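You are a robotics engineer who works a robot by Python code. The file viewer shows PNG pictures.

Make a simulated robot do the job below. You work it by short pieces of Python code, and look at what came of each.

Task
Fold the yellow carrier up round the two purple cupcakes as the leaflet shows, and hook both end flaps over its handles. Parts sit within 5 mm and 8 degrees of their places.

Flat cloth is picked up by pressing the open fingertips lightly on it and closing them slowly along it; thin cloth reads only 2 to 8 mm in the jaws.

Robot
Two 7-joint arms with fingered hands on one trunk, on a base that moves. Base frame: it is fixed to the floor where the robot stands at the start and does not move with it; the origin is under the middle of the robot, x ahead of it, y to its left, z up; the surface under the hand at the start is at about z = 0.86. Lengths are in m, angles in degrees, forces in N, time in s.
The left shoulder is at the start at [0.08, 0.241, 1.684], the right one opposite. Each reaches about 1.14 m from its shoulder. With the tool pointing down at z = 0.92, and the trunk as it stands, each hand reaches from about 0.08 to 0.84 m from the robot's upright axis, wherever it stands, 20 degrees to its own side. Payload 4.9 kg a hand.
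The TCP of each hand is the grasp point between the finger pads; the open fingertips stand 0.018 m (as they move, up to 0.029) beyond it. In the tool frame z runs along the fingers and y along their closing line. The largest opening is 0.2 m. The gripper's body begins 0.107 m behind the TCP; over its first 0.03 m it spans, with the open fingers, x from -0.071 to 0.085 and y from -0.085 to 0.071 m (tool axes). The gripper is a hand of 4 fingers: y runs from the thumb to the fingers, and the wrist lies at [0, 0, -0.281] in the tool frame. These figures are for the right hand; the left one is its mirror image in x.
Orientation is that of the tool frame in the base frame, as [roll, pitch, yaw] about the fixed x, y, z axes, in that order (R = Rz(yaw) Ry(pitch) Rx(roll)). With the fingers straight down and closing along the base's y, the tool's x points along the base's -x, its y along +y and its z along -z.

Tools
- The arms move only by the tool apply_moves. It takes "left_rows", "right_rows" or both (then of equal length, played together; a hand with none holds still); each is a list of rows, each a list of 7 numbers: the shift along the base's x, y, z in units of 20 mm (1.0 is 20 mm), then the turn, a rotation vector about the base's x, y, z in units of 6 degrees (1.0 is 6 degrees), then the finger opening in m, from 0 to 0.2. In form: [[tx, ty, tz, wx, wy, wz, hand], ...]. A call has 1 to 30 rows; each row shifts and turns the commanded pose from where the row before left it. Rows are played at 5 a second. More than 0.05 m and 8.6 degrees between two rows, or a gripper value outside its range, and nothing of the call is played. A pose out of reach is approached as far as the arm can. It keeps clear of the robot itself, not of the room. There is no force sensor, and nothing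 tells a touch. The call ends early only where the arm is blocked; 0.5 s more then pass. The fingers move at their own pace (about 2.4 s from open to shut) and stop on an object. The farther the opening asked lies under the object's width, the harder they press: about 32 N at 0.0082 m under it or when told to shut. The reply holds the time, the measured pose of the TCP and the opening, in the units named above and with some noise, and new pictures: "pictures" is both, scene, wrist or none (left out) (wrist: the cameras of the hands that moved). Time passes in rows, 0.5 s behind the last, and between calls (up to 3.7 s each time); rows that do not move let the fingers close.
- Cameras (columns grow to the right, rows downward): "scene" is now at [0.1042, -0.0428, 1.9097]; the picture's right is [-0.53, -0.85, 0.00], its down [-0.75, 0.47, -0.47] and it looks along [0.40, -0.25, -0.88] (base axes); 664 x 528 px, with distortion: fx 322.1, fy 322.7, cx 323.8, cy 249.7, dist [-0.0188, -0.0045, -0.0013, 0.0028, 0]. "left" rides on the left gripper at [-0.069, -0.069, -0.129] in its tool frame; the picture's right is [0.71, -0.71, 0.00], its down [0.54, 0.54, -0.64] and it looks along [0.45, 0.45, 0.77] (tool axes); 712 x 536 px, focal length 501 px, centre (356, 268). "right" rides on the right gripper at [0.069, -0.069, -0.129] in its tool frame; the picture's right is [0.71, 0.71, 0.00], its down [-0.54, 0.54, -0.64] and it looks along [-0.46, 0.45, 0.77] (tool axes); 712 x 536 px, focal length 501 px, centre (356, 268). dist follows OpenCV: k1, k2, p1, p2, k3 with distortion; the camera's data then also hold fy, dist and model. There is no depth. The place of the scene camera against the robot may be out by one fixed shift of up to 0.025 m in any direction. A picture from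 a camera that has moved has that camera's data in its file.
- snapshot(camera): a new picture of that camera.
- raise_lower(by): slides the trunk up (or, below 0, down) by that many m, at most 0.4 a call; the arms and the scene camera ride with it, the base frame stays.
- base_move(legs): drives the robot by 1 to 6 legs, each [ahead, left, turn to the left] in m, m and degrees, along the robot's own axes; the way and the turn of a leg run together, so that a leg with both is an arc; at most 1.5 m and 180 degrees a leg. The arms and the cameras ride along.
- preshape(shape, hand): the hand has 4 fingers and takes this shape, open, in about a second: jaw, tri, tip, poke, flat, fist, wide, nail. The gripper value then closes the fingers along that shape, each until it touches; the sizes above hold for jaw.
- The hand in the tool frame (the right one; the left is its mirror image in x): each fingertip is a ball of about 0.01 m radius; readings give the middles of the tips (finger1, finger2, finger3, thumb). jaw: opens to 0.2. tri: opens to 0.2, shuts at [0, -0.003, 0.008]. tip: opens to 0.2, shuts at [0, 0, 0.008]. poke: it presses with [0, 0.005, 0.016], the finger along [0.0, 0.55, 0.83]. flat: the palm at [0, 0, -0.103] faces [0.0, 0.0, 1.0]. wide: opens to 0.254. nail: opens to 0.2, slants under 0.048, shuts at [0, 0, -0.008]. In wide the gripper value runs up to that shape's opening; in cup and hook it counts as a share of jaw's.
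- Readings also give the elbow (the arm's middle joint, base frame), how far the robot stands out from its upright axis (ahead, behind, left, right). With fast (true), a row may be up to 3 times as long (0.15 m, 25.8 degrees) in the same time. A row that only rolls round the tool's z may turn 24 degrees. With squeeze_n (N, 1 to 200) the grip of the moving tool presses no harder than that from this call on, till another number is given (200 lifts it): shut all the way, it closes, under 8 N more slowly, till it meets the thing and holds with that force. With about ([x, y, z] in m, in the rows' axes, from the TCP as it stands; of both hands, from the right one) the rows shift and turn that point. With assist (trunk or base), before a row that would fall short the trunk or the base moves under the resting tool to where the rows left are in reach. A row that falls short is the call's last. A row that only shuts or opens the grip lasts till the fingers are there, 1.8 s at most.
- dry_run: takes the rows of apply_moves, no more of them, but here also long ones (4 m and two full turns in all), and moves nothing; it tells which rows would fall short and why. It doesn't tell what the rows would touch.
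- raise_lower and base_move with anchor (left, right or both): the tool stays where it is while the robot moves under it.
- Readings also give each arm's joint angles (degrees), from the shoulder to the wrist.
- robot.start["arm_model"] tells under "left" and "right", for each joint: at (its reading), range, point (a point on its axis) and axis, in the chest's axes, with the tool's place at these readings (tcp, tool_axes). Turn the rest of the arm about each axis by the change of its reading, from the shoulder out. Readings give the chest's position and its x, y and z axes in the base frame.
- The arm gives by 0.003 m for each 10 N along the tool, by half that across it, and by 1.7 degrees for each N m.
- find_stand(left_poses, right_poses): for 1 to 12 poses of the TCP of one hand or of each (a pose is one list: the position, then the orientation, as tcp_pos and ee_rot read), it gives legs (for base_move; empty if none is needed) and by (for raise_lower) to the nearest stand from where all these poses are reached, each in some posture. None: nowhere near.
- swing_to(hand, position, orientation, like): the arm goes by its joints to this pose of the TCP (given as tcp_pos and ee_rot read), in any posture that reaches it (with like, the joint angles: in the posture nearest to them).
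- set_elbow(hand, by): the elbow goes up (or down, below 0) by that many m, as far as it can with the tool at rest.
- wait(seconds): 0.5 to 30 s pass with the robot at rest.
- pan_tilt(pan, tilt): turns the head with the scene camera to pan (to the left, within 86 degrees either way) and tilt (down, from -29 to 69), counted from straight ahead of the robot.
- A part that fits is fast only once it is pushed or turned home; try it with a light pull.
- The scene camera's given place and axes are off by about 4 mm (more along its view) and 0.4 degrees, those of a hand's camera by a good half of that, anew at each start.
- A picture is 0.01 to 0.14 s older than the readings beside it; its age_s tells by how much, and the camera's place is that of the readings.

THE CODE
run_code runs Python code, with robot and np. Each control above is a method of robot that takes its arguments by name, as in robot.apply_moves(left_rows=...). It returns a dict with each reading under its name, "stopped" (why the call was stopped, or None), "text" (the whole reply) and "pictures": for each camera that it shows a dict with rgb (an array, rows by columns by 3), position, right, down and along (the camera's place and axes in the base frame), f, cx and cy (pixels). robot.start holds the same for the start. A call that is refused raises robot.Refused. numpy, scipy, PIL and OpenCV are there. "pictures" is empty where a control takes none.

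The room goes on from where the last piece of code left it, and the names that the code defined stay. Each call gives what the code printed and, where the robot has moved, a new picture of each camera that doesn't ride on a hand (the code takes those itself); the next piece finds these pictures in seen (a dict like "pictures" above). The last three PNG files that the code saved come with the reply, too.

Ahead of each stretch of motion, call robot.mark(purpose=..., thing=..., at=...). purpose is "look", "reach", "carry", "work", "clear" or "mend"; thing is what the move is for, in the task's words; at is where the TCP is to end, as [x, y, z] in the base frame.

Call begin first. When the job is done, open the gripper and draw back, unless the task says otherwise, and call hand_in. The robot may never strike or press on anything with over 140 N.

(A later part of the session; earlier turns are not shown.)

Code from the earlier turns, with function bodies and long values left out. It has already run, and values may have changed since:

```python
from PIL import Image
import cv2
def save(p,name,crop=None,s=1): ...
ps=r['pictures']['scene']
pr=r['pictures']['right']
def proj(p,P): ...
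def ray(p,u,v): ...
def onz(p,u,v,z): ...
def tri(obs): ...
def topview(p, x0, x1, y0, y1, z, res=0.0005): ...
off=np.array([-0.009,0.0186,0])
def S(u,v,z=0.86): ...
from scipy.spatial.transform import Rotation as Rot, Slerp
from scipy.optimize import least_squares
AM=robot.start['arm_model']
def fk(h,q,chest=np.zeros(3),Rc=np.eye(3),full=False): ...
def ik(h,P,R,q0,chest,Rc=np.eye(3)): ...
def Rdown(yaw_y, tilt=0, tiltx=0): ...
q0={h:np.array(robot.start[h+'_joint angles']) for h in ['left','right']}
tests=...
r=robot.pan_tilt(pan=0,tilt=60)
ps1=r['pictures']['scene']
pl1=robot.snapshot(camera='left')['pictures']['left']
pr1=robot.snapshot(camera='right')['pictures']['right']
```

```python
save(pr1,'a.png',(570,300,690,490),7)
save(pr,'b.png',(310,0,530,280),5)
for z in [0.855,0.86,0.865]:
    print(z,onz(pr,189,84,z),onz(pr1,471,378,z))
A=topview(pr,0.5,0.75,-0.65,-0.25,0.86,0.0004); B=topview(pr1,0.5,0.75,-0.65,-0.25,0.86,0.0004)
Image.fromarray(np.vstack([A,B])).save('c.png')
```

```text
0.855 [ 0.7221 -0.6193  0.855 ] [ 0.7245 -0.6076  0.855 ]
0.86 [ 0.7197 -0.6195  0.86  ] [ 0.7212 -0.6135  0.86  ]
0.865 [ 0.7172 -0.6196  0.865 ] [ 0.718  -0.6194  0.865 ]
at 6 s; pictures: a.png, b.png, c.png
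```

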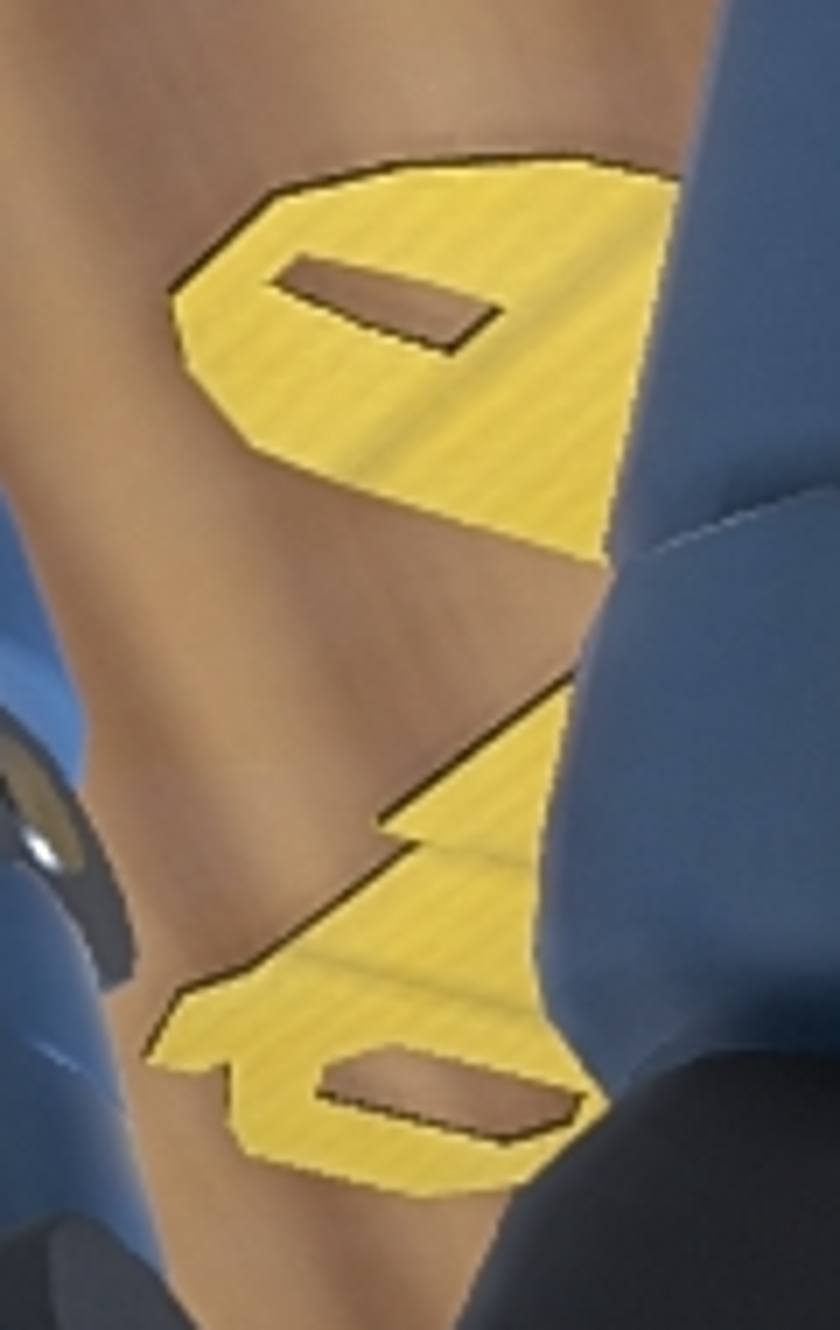

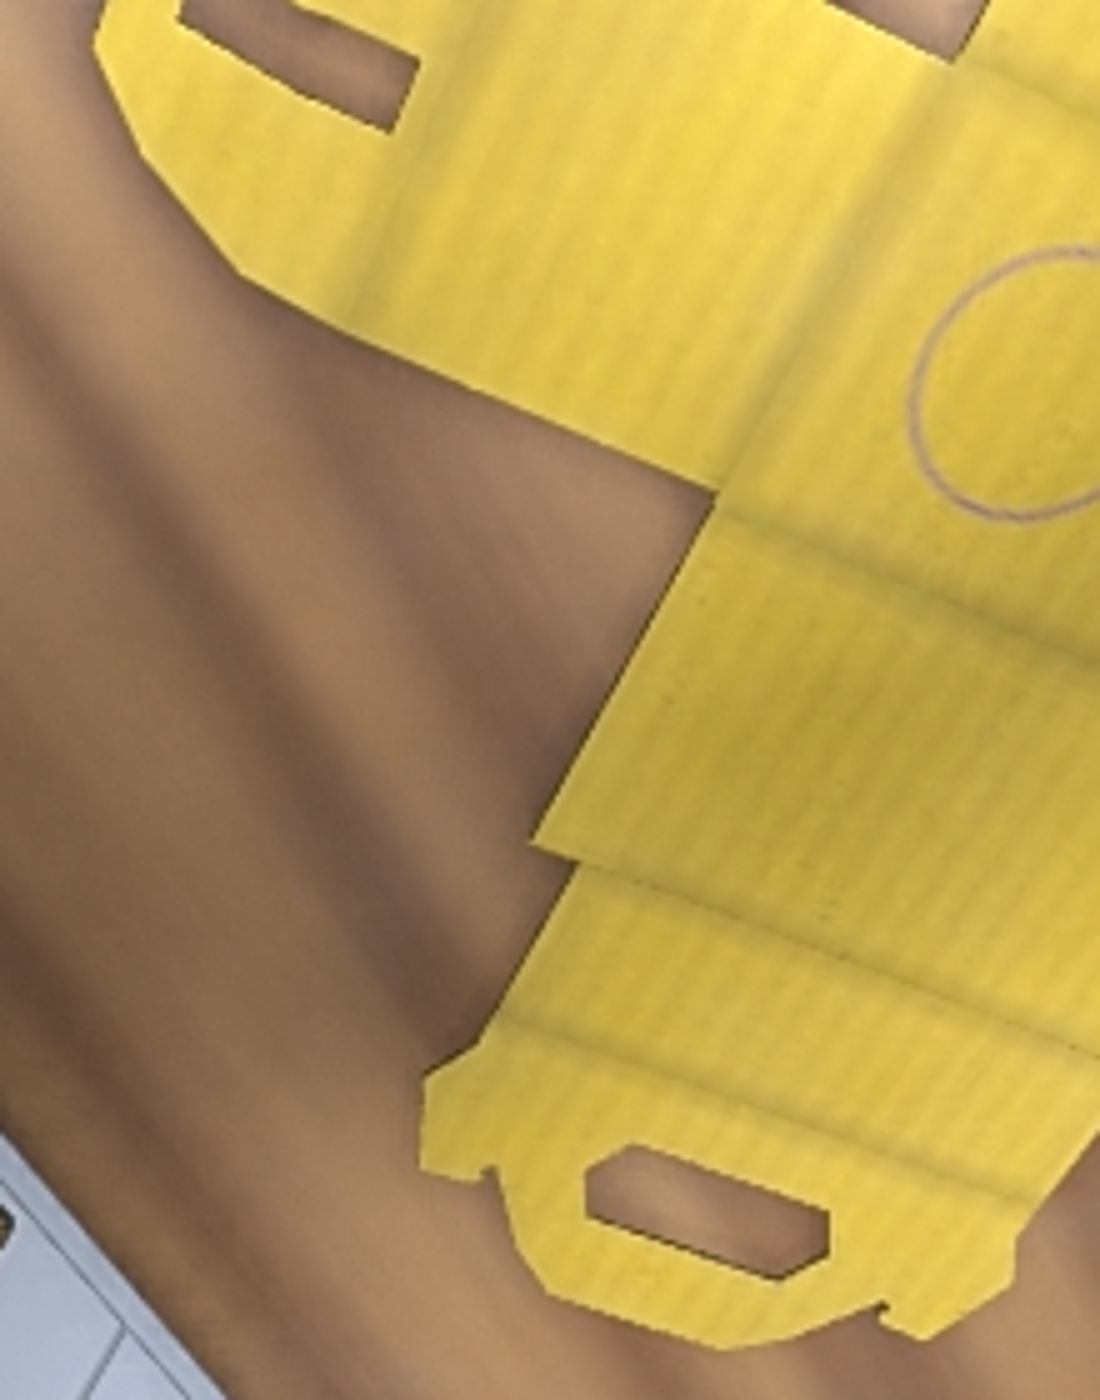

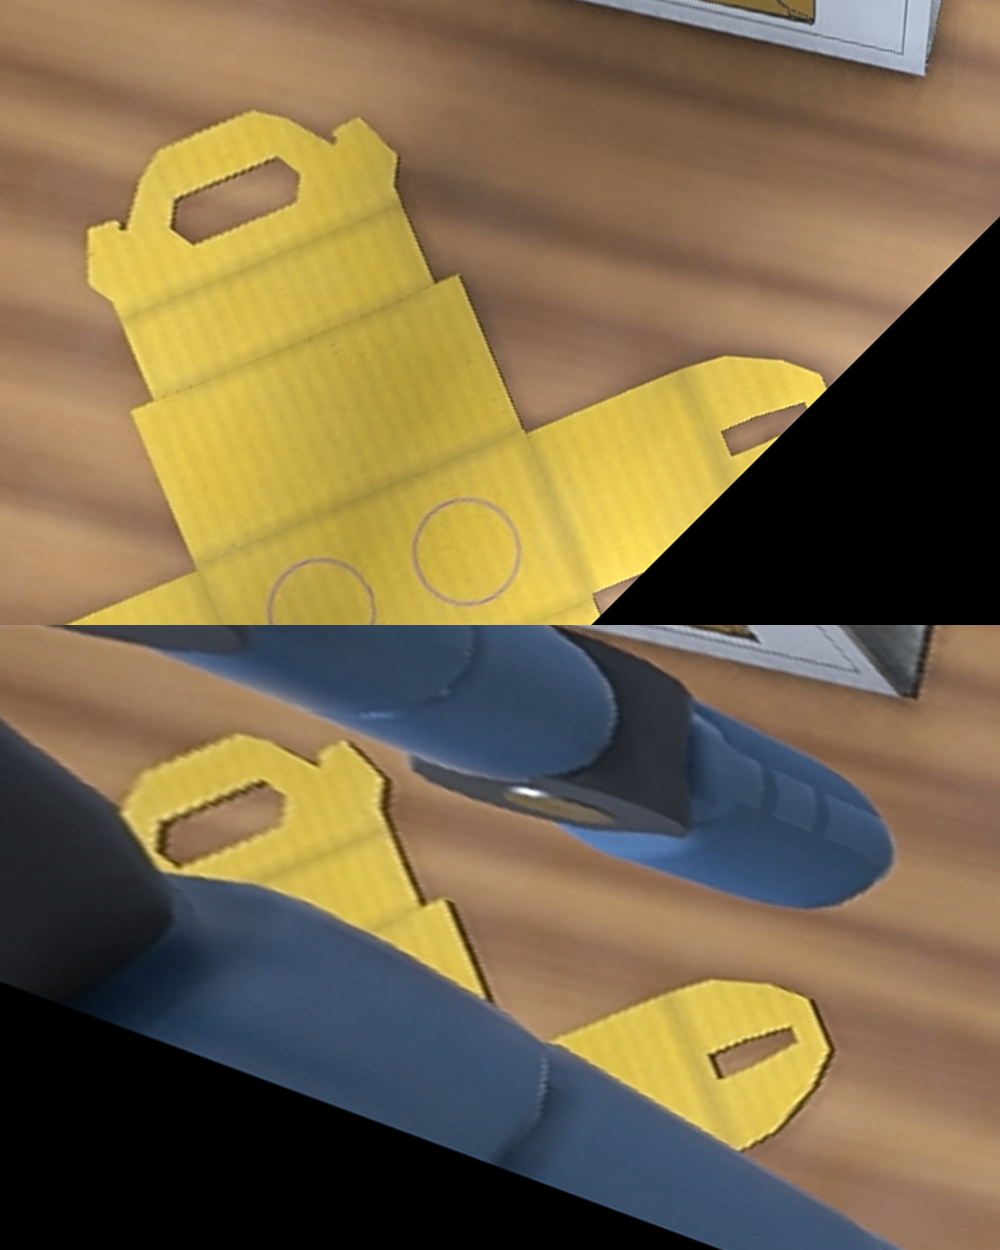

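```python
last=r
def meas(h,r=None):
    r=r or last
    return np.array(r[h+'_tcp_pos']),Rot.from_euler('xyz',r[h+'_ee_rot'],degrees=True).as_matrix()
cmd={h:[*meas(h),0.2] for h in ['left','right']}
def rows_from(h,poses):
    P,R,g=cmd[h]; rows=[]
    for P1,R1,g1 in poses:
        rows.append([*((np.array(P1)-P)/0.02),*(np.degrees(Rot.from_matrix(R1@R.T).as_rotvec())/6),float(g1)])
        P,R=np.array(P1),R1
    return [[float(x) for x in w] for w in rows]
def seg(A,B,n=None,v=0.035,w=7.0,ease=True):
    P0,R0,g0=A; P1,R1,g1=B; P0=np.array(P0,float); P1=np.array(P1,float)
    rv=Rot.from_matrix(R1@R0.T).as_rotvec()
    if n is None:
        n=int(np.ceil(max(np.linalg.norm(P1-P0)/v,np.degrees(np.linalg.norm(rv))/w,1)*(1.25 if ease else 1)))
    out=[]
    for i in range(1,n+1):
        s=i/n
        if ease: s=0.6*s+0.4*(3*s*s-2*s**3)
        out.append((P0+s*(P1-P0),Rot.from_rotvec(rv*s).as_matrix()@R0,g0+s*(g1-g0)))
    return out
def curve(A,vias,B,n=None,v=0.035,w=7.0):
    # smooth (Bezier) path with control points vias
    C=[np.array(A[0],float)]+[np.array(x,float) for x in vias]+[np.array(B[0],float)]
    def bz(s):
        c=C
        while len(c)>1: c=[(1-s)*a+s*b for a,b in zip(c[:-1],c[1:])]
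        return c[0]
    ss=np.linspace(0,1,200); pts=np.array([bz(s) for s in ss]); L=np.r_[0,np.cumsum(np.linalg.norm(np.diff(pts,axis=0),axis=1))]
    rv=Rot.from_matrix(B[1]@A[1].T).as_rotvec()
    if n is None: n=int(np.ceil(max(L[-1]/v,np.degrees(np.linalg.norm(rv))/w,1)*1.25))
    out=[]
    for i in range(1,n+1):
        s=i/n; s=0.6*s+0.4*(3*s*s-2*s**3)
        out.append((bz(np.interp(s*L[-1],L,ss)),Rot.from_rotvec(rv*s).as_matrix()@A[1],A[2]+s*(B[2]-A[2])))
    return out
def report(r,hs=('left','right')):
    for h in hs:
        P,R=meas(h,r)
        print(h,'tcp',P,'err mm',((P-cmd[h][0])*1000).round(1),'rot err',np.degrees(Rot.from_matrix(R@cmd[h][1].T).as_rotvec()).round(1),'grip',r[h+'_grip_width'],'q',r[h+'_joint angles'])
    if r['stopped']: print('STOPPED',r['stopped'])
def play(left=None,right=None,dry=False,quiet=False,**kw):
    global last
    d={k:list(v) for k,v in (('left',left),('right',right)) if v}
    n=max(len(v) for v in d.values())
    for v in d.values(): v+= [v[-1]]*(n-len(v))
    if dry:
        r=robot.dry_run(**{h+'_rows':rows_from(h,v) for h,v in d.items()}); print(r['text']); return r
    for i in range(0,n,30):
        r=robot.apply_moves(**{h+'_rows':rows_from(h,v[i:i+30]) for h,v in d.items()},**kw)
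        last=r
        for h,v in d.items():
            e=v[i:i+30][-1]; cmd[h]=[np.array(e[0],float),e[1],e[2]]
        if r['stopped']:
            print(r['text']); break
    if not quiet: report(r,d.keys())
    return r
def snap(c): return robot.snapshot(camera=c)['pictures'][c]
robot.mark(purpose='reach',thing='first purple cupcake',at=[0.695,-0.17,0.885])
path=curve(cmd['left'],[[0.69,-0.12,1.04]],([0.695,-0.17,0.975],Rdown(67.5),0.085))
play(left=path,dry=True)
r=play(left=path)
pl2=snap('left'); save(pl2,'a.png',None,1.5); print(r['left_fingertips'])
```

```text
every row is in reach
left fingertips at the last pose, as now bent (base frame): [[0.795, -0.212, 0.968], [0.735, -0.068, 0.968], [0.592, -0.128, 0.968], [0.651, -0.271, 0.968]]
left tcp [ 0.695  -0.1716  0.9752] err mm [ 0.  -1.6  0.2] rot err [0.4 0.1 0.1] grip 0.0863 q [-46.3, 50.2, 87.4, 76.8, -50.7, -83.4, 35.7]
[[-0.0532, 0.0004, 0.0079], [0.0002, 0.0534, 0.0079], [0.0523, -0.0006, 0.0082], [-0.0008, -0.0527, 0.0086]]
at 8 s; pictures: scene, a.png
```

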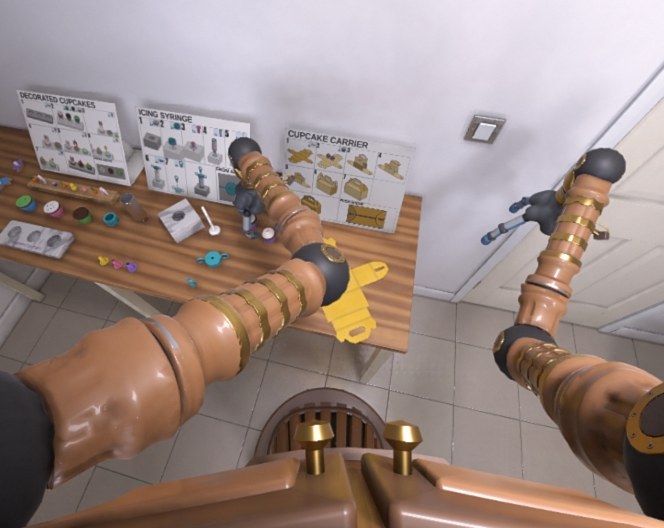

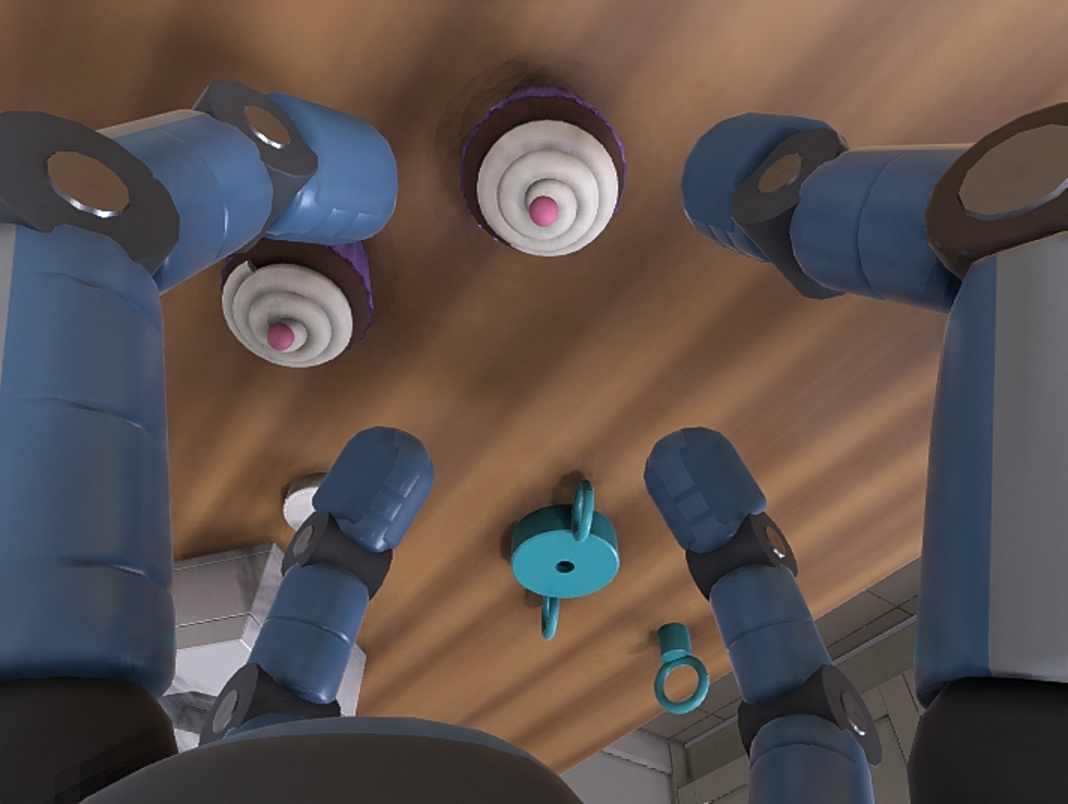

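```python
ZT=0.863
def circ(c,r,z,n=90):
    a=np.linspace(0,2*np.pi,n); return np.stack([c[0]+r*np.cos(a),c[1]+r*np.sin(a),np.full(n,z)],1)
def dist2curve(p,C,uv):
    q=proj(p,C); return np.min(np.linalg.norm(q-np.array(uv),axis=1))
rimL=np.array([(461,175),(472,130),(505,98),(545,87),(590,104),(615,132),(626,175),(472,218)])/1.5
rimR=[(100+1212/3,300+160/3),(100+1235/3,300+137/3),(100+1280/3,300+125/3),(100+1325/3,300+130/3),(100+1347/3,300+150/3)]
botR=[(100+1235/3,300+88/3),(100+1265/3,300+79/3),(100+1300/3,300+84/3)]
def f(x):
    c=x[:2]; res=[dist2curve(pl2,circ(c,x[2],x[3],2000),u) for u in rimL]+[dist2curve(pr,circ(c,x[2],x[3],2000),u) for u in rimR]+[dist2curve(pr,circ(c,x[4],ZT,2000),u) for u in botR]
    return res
s=least_squares(f,[0.695,-0.17,0.023,0.89,0.018],x_scale=0.001,diff_step=1e-4); print(s.x,np.round(s.fun,1))
for z in [0.91,0.915,0.92,0.925]: print(z,onz(pl2,543.5/1.5,211/1.5,z),onz(pl2,281/1.5,337/1.5,z))
def draw(p,curves,name,crop=None,s=2,cols=None):
    im=Image.fromarray(p['rgb']); 
    if crop is None: crop=(0,0,im.width,im.height)
    im=im.crop(crop); im=np.array(im.resize((int(im.width*s),int(im.height*s)),Image.BICUBIC))
    for i,C in enumerate(curves):
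        C=np.atleast_2d(C)
        if ((C-p['position'])@p['along']).min()<0.01: continue
        q=((proj(p,C)+0.5-np.array(crop[:2]))*s-0.5)
        col=cols[i] if cols else (0,255,0)
        if len(q)==1: cv2.circle(im,tuple(int(v) for v in q[0].round()),3,col,-1)
        else: cv2.polylines(im,[(q*16).round().astype(np.int32)],False,col,1,cv2.LINE_AA,4)
    Image.fromarray(im).save(name)
x=s.x
draw(pl2,[circ(x[:2],x[2],x[3]),circ(x[:2],x[4],ZT)],'a.png',(120,20,460,280),3)
draw(pr,[circ(x[:2],x[2],x[3]),circ(x[:2],x[4],ZT)],'b.png',(470,300,590,430),6)
```

```text
[ 0.6962 -0.178   0.0244  0.8921  0.0173] [1.4 1.4 0.3 1.3 0.5 0.8 0.6 2.  2.5 1.4 0.5 1.1 0.5 0.1 0.4 0.3]
0.91 [ 0.6949 -0.1756  0.91  ] [ 0.7543 -0.1045  0.91  ]
0.915 [ 0.6959 -0.1778  0.915 ] [ 0.7537 -0.1086  0.915 ]
0.92 [ 0.6969 -0.1801  0.92  ] [ 0.7532 -0.1127  0.92  ]
0.925 [ 0.6979 -0.1823  0.925 ] [ 0.7527 -0.1168  0.925 ]
at 8 s; pictures: a.png, b.png
```

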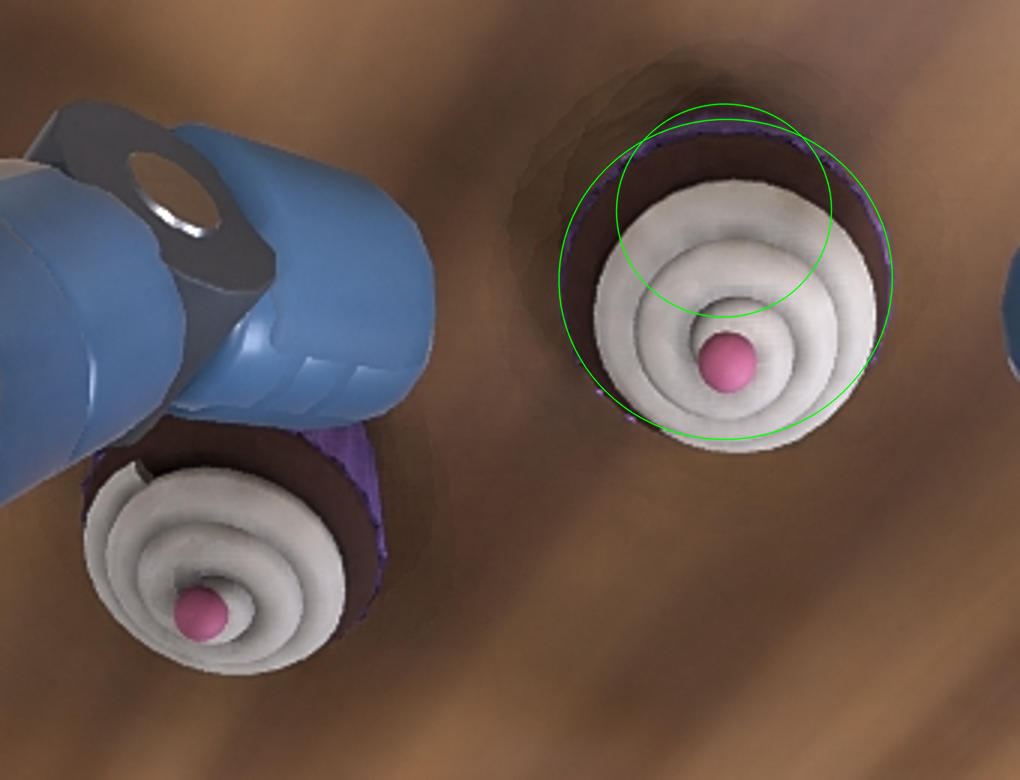

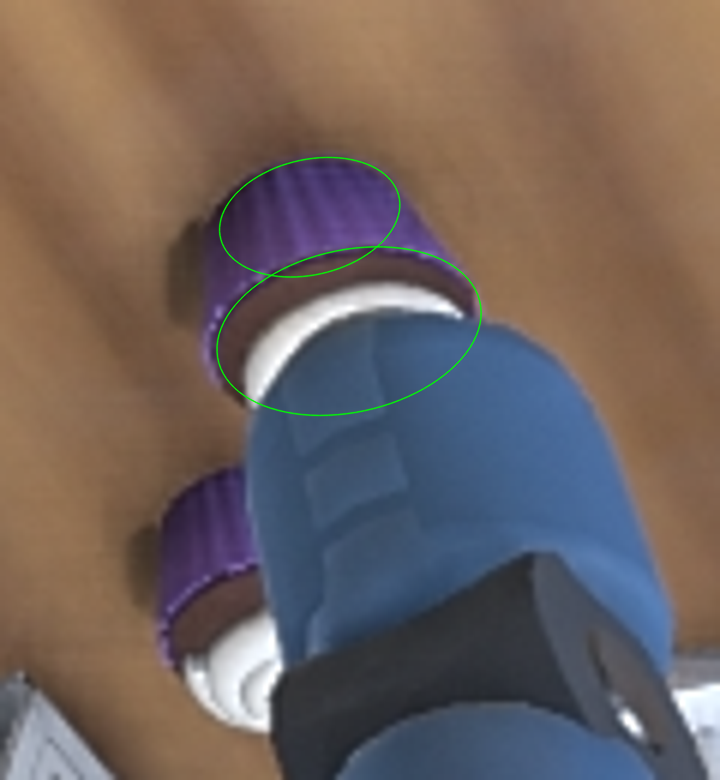

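```python
ZC=0.8645
T=topview(pr,0.45,0.60,-0.50,-0.32,ZC,0.0002).astype(float)
mask=(T[...,2]>95)&(T[...,0]>150)&(T[...,1]>120)&(T[...,1]<185)
def fitring(p,c0,z=ZC):
    T=topview(p,c0[0]-0.03,c0[0]+0.03,c0[1]-0.03,c0[1]+0.03,z,0.0002).astype(float)
    I,J=np.indices(T.shape[:2]); X=c0[0]+0.03-I*0.0002; Y=c0[1]+0.03-J*0.0002
    rr=np.hypot(X-c0[0],Y-c0[1]); b=T[...,2]/(T[...,1]+1)
    band=(rr>0.016)&(rr<0.026); m=band&(b>np.percentile(b[band],92))
    s=least_squares(lambda x:np.hypot(X[m]-x[0],Y[m]-x[1])-x[2],[*c0[:2],0.021],loss='soft_l1',f_scale=0.0005)
    return s.x
ringR=fitring(pr,onz(pr,519.5,76.5,ZC)); ringL=fitring(pr,onz(pr,583.5,106,ZC)); print(ringR,ringL)
d=ringR[:2]-ringL[:2]; print(np.linalg.norm(d),np.degrees(np.arctan2(d[1],d[0])))
c1=np.array([0.6963,-0.1772,0.889])
robot.mark(purpose='reach',thing='first purple cupcake',at=c1.tolist())
path=curve(cmd['left'],[[c1[0],c1[1],0.95]],(c1,Rdown(67.5),0.072),n=6)
r=play(left=path)
pl3=snap('left'); save(pl3,'a.png',None,1.3)
```

```text
[ 0.5293 -0.4387  0.0206] [ 0.5055 -0.3814  0.0206]
0.06206427006611679 -67.38847249928641
left tcp [ 0.6958 -0.178   0.8898] err mm [-0.5 -0.8  0.8] rot err [0.2 0.  0.2] grip 0.0725 q [-42.4, 46.9, 88.0, 64.7, -49.2, -74.2, 40.2]
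at 10 s; pictures: scene, a.png
```

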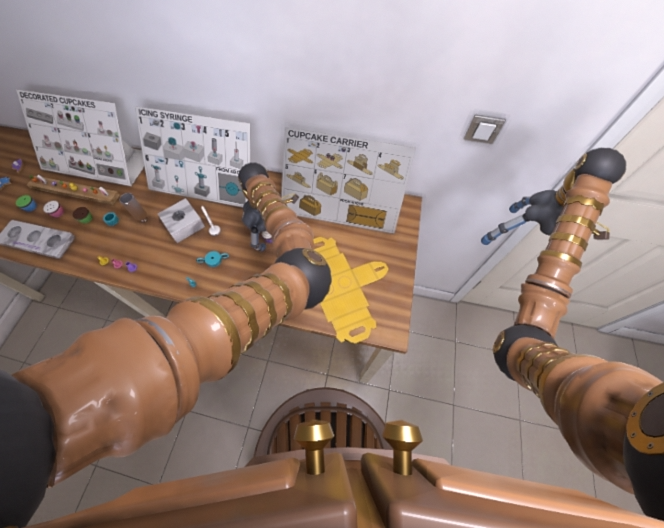

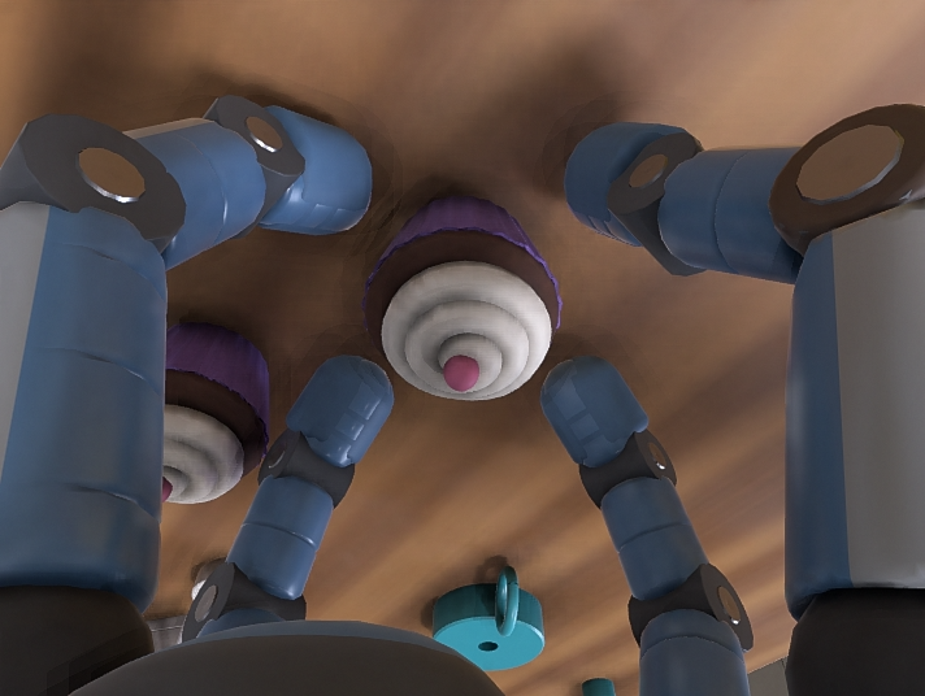

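```python
print(tri([(pl2,543.5/1.5,211/1.5),(pl3,461.5/1.3,373/1.3)]))
r=play(left=[(cmd['left'][0],cmd['left'][1],0.0)],squeeze_n=6)
print(r['left_fingertips'])
pl4=snap('left'); save(pl4,'a.png',None,1.3); g1=r
```

```text
(array([ 0.6944, -0.1737,  0.9061]), [array([-0.7, -0.1]), array([0.9, 0. ])])
left tcp [ 0.6957 -0.1781  0.8896] err mm [-0.6 -0.9  0.6] rot err [0.2 0.  0.2] grip 0.0415 q [-42.4, 46.9, 88.0, 64.7, -49.2, -74.2, 40.3]
[[-0.0316, 0.0, 0.0075], [0.0003, 0.0331, 0.0083], [0.0314, -0.0003, 0.0079], [0.0, -0.0288, 0.0076]]
at 12 s; pictures: scene, a.png
```

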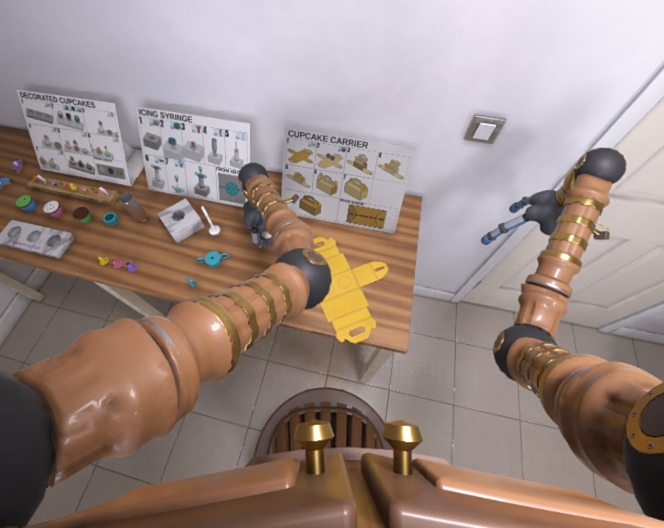

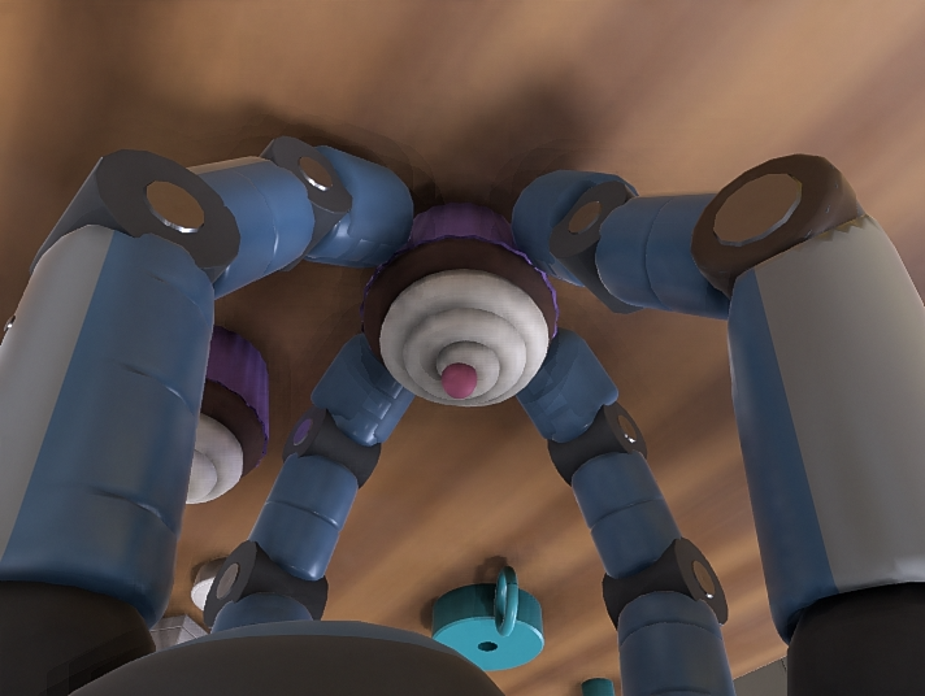

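```python
Rc=Rdown(67.5)
offc=Rc@np.array([0,0.0021,0])
tgt=np.array([ringR[0],ringR[1],0.891])-offc
robot.mark(purpose='carry',thing='first purple cupcake',at=tgt.tolist())
hov=tgt+[0,0,0.055]
path=curve(cmd['left'],[cmd['left'][0]+[0,0,0.10],hov+[0,0,0.05]],(hov,Rc,0.0),v=0.03)
r=play(left=path); print(r['left_fingertips'])
pl5=snap('left')
draw(pl5,[circ(ringR,0.0206,ZC),circ(ringL,0.0206,ZC)],'a.png',None,1.6)
```

```text
left tcp [ 0.5265 -0.4407  0.9473] err mm [-2.  -0.1  1.3] rot err [-0.   0.2  0. ] grip 0.0406 q [-86.3, 51.5, 102.3, 88.9, -50.7, -79.6, 56.9]
[[-0.0316, 0.0, 0.0075], [0.0003, 0.0331, 0.0083], [0.0296, 0.0003, 0.0086], [0.0, -0.0288, 0.0076]]
at 16 s; pictures: scene, a.png
```

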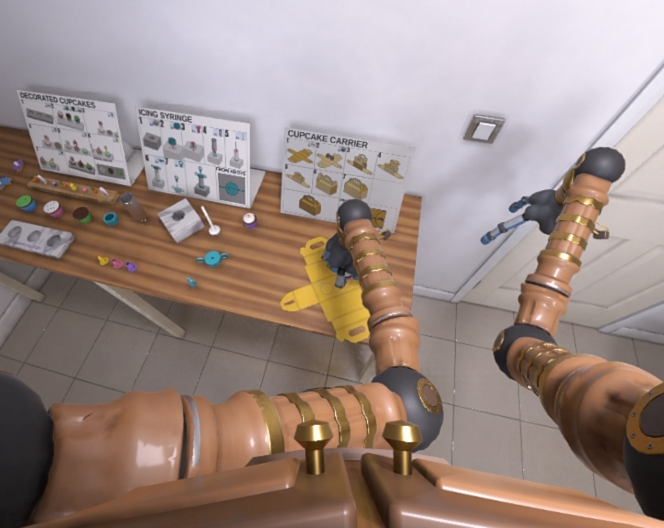

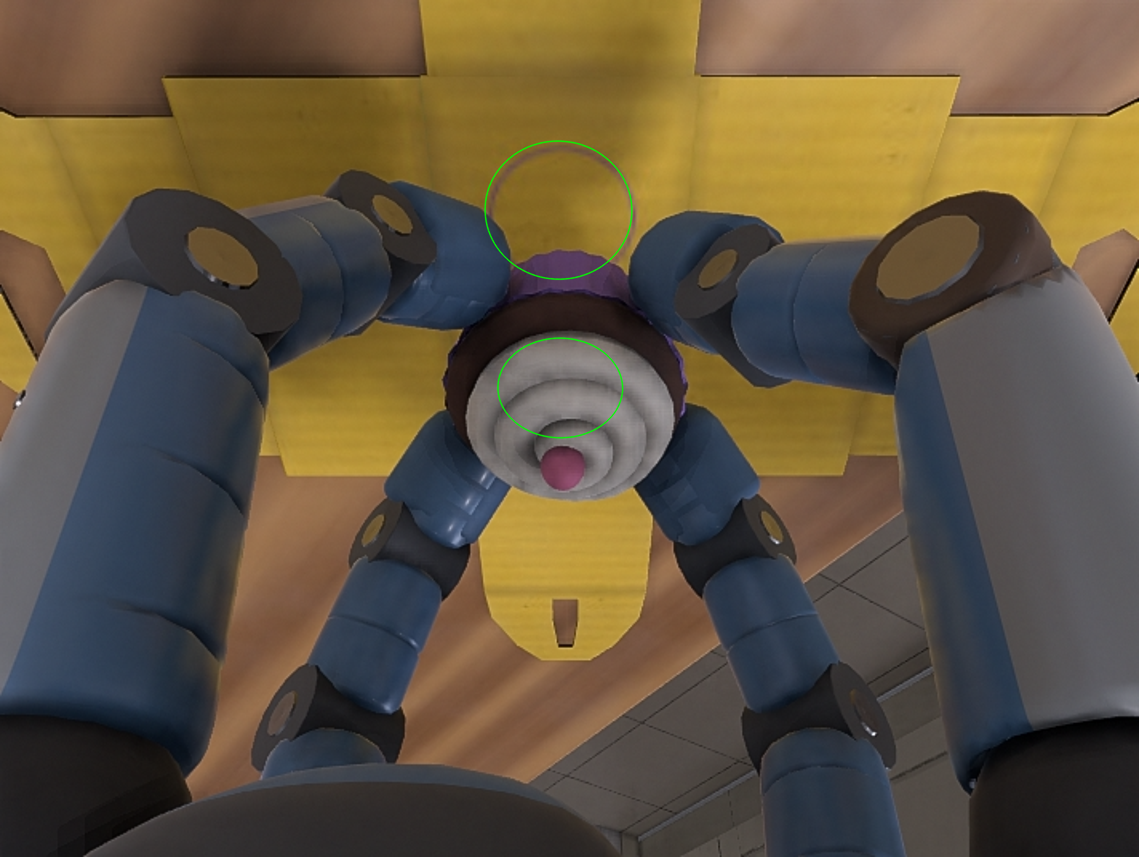

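```python
pl5=snap('left'); r5=robot.snapshot(camera='left'); print([k for k in r5.keys()])
print('ring by left',fitring(pl5,ringR))
P,R=meas('left'); print(P, pl5['position'], R.T@(pl5['position']-P))
ch=onz(pl5,563/1.6,468/1.6,P[2]+0.0165); print('cherry',ch,R.T@(ch-P))
U=np.array([np.cos(np.radians(-67.4)),np.sin(np.radians(-67.4)),0]); W=np.array([0,0,1.]); V=np.cross(W,U)
C0=np.array([*(ringR[:2]+ringL[:2])/2,ZC]); print(C0,U,V)
def loc(X): X=np.array(X)-C0; return np.array([X@U,X@V,X[2]])
pts={'wallR far':(163,77),'wallR near':(960,76),'cornerR far':(427,76),'cornerR near':(696,75),'wallL far':(286,475),'wallL near':(843,475),'flap tip a':(541,660),'flap tip b':(590,660),'slot a':(553,600),'slot b':(578,600),'slot c':(557,647),'slot d':(574,647),'roof far':(15,117),'roof near':(1108,115)}
for z in [0.862,0.8645]:
    print(z)
    for k,(u,v) in pts.items(): print(' ',k,loc(onz(pl5,u/1.6-0.2,v/1.6-0.2,z))[:2])
print('right cam')
for k,(u,v) in {'wallR far':(531,841),'cornerR far':(717,492),'cornerR near':(951,64),'roof far':(478,1045),'ear1':(425,1079),'ear2':(421,1168),'ear3':(478,1183),'ear4':(481,1174),'notch':(495,1165),'h1':(520,1253),'h2':(548,1292),'h3':(725,1350),'hole1':(585,1170),'hole2':(587,1217),'hole3':(780,1279),'hole4':(829,1253),'hole5':(829,1211),'hole6':(635,1143),'crease h':(497,1015),'crease r':(579,862),'slot1':(391,132),'slot2':(421,60),'slot3':(178,19),'slot4':(300,95),'f1':(95,48),'f2':(142,155),'f3':(240,273),'f4':(340,328)}.items():
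    print(' ',k,loc(onz(pr,310+u/5-0.4,v/5-0.4,ZC))[:2])
```

```text
['stopped', 'text', 'taken', 'pictures']
ring by left [ 0.5229 -0.4203  0.0059]
[ 0.5265 -0.4407  0.9473] [ 0.5645 -0.5303  1.0762] [-0.0689 -0.0685 -0.129 ]
cherry [ 0.5255 -0.4342  0.9638] [ 0.0035  0.0056 -0.0165]
[ 0.5174 -0.41    0.8645] [ 0.3843 -0.9232  0.    ] [ 0.9232  0.3843 -0.    ]
0.862
  wallR far [0.067  0.1002]
  wallR near [ 0.0672 -0.1027]
  cornerR far [0.0672 0.0331]
  cornerR near [ 0.0674 -0.0354]
  wallL far [-0.0717  0.1004]
  wallL near [-0.0721 -0.1034]
  flap tip a [-0.1881  0.0099]
  flap tip b [-0.1882 -0.0126]
  slot a [-0.1444  0.0038]
  slot b [-0.1445 -0.0068]
  slot c [-0.1781  0.0024]
  slot d [-0.1781 -0.0052]
  roof far [0.057  0.1423]
  roof near [ 0.0574 -0.1447]
0.8645
  wallR far [0.0677 0.099 ]
  wallR near [ 0.0679 -0.1016]
  cornerR far [0.0679 0.0326]
  cornerR near [ 0.0681 -0.035 ]
  wallL far [-0.0693  0.0992]
  wallL near [-0.0697 -0.1022]
  flap tip a [-0.1844  0.0097]
  flap tip b [-0.1845 -0.0125]
  slot a [-0.1412  0.0037]
  slot b [-0.1413 -0.0068]
  slot c [-0.1745  0.0024]
  slot d [-0.1745 -0.0052]
  roof far [0.0578 0.1406]
  roof near [ 0.0582 -0.1431]
right cam
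  wallR far [0.07   0.1023]
  cornerR far [0.0708 0.0342]
  cornerR near [ 0.0707 -0.0343]
  roof far [0.0598 0.1447]
  ear1 [0.0658 0.1555]
  ear2 [0.0575 0.1749]
  ear3 [0.0455 0.1739]
  ear4 [0.046  0.1717]
  notch [0.0444 0.1687]
  h1 [0.03   0.1865]
  h2 [0.0201 0.1934]
  h3 [-0.0211  0.1932]
  hole1 [0.0275 0.163 ]
  hole2 [0.0217 0.1732]
  hole3 [-0.022   0.1723]
  hole4 [-0.0277  0.1627]
  hole5 [-0.0222  0.1535]
  hole6 [0.0215 0.1535]
  crease h [0.0594 0.1374]
  crease r [0.0602 0.1028]
  slot1 [0.1422 0.0051]
  slot2 [ 0.1423 -0.0054]
  slot3 [0.1769 0.0031]
  slot4 [0.1567 0.0056]
  f1 [0.1866 0.0112]
  f2 [0.1751 0.0221]
  f3 [0.1552 0.0321]
  f4 [0.1377 0.0338]
at 16 s; pictures: none, as the robot has not moved
```

```python
C0=C0-0.0008*U-0.0008*V; C0[2]=0.864
def wp(u,v,w=0): return C0+u*U+v*V+w*W
offc=Rc@np.array([-0.0008,0.0021,0])
tgt=wp(0.031,0); tgt[2]=0.8907; tgt=tgt-offc-np.array([-0.0016,-0.0001,0.0008])
robot.mark(purpose='carry',thing='first purple cupcake',at=tgt.tolist())
path=seg(cmd['left'],(tgt+[0,0,0.008],Rc,0.0),n=4)+seg((tgt+[0,0,0.008],Rc,0.0),(tgt,Rc,0.0),n=2)
r=play(left=path); print(r['left_fingertips'])
pl6=snap('left')
draw(pl6,[circ(wp(0.031,0),0.0206,0.864),circ(wp(0.031,0),0.0175,0.864)],'a.png',(200,60,520,380),3)
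```

```text
left tcp [ 0.5255 -0.4404  0.8905] err mm [-2.8 -0.6  0.6] rot err [-0.1  0.1  0. ] grip 0.0406 q [-84.5, 48.3, 103.3, 81.7, -48.6, -74.5, 59.4]
[[-0.0316, 0.0, 0.0075], [0.0003, 0.0331, 0.0083], [0.0296, 0.0003, 0.0086], [0.0, -0.0288, 0.0076]]
at 17 s; pictures: scene, a.png
```

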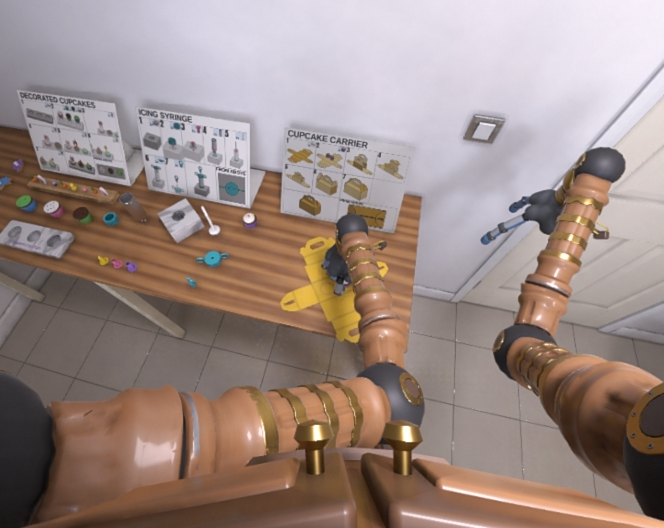

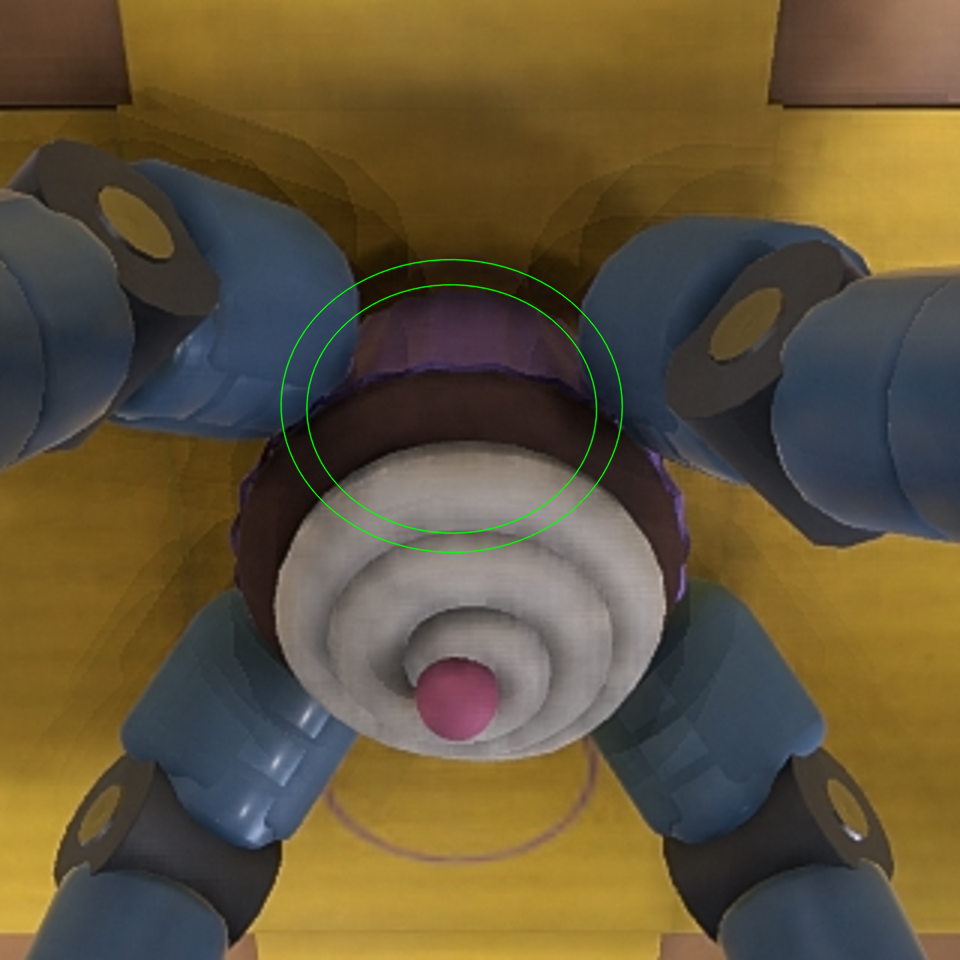

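```python
robot.mark(purpose='clear',thing='first purple cupcake',at=(cmd['left'][0]+[0,0,0.07]).tolist())
P=cmd['left'][0].copy()
r=play(left=[(P,Rc,0.066)])
pl7=snap('left')
c2=np.array([0.7542,-0.1068,0.8885])
robot.mark(purpose='reach',thing='second purple cupcake',at=c2.tolist())
up=seg(cmd['left'],(P+[0,0,0.05],Rc,0.07),n=3,ease=False)
path=up+curve(up[-1],[P+[0,0,0.12],c2+[0,0,0.13]],(c2+[0,0,0.06],Rc,0.072),v=0.035)
r=play(left=path)
pl8=snap('left')
draw(pl7,[circ(wp(0.031,0),0.0206,0.864)],'a.png',(200,60,520,380),3)
draw(pl8,[circ(c2,0.024,0.891),circ(c2,0.0175,0.863),[c2[0],c2[1],0.913]],'b.png',(200,20,520,340),3)
save(snap('scene'),'c.png',(260,220,420,360),6)
```

```text
left tcp [ 0.5254 -0.4406  0.8907] err mm [-2.9 -0.8  0.8] rot err [-0.1  0.2  0. ] grip 0.0646 q [-84.5, 48.3, 103.3, 81.7, -48.6, -74.5, 59.3]
left tcp [ 0.7551 -0.1053  0.951 ] err mm [0.9 1.5 2.5] rot err [-0.3  0.1  0.1] grip 0.0727 q [-29.8, 52.5, 81.8, 59.5, -53.2, -77.9, 36.4]
at 23 s; pictures: scene, a.png, b.png, c.png
```

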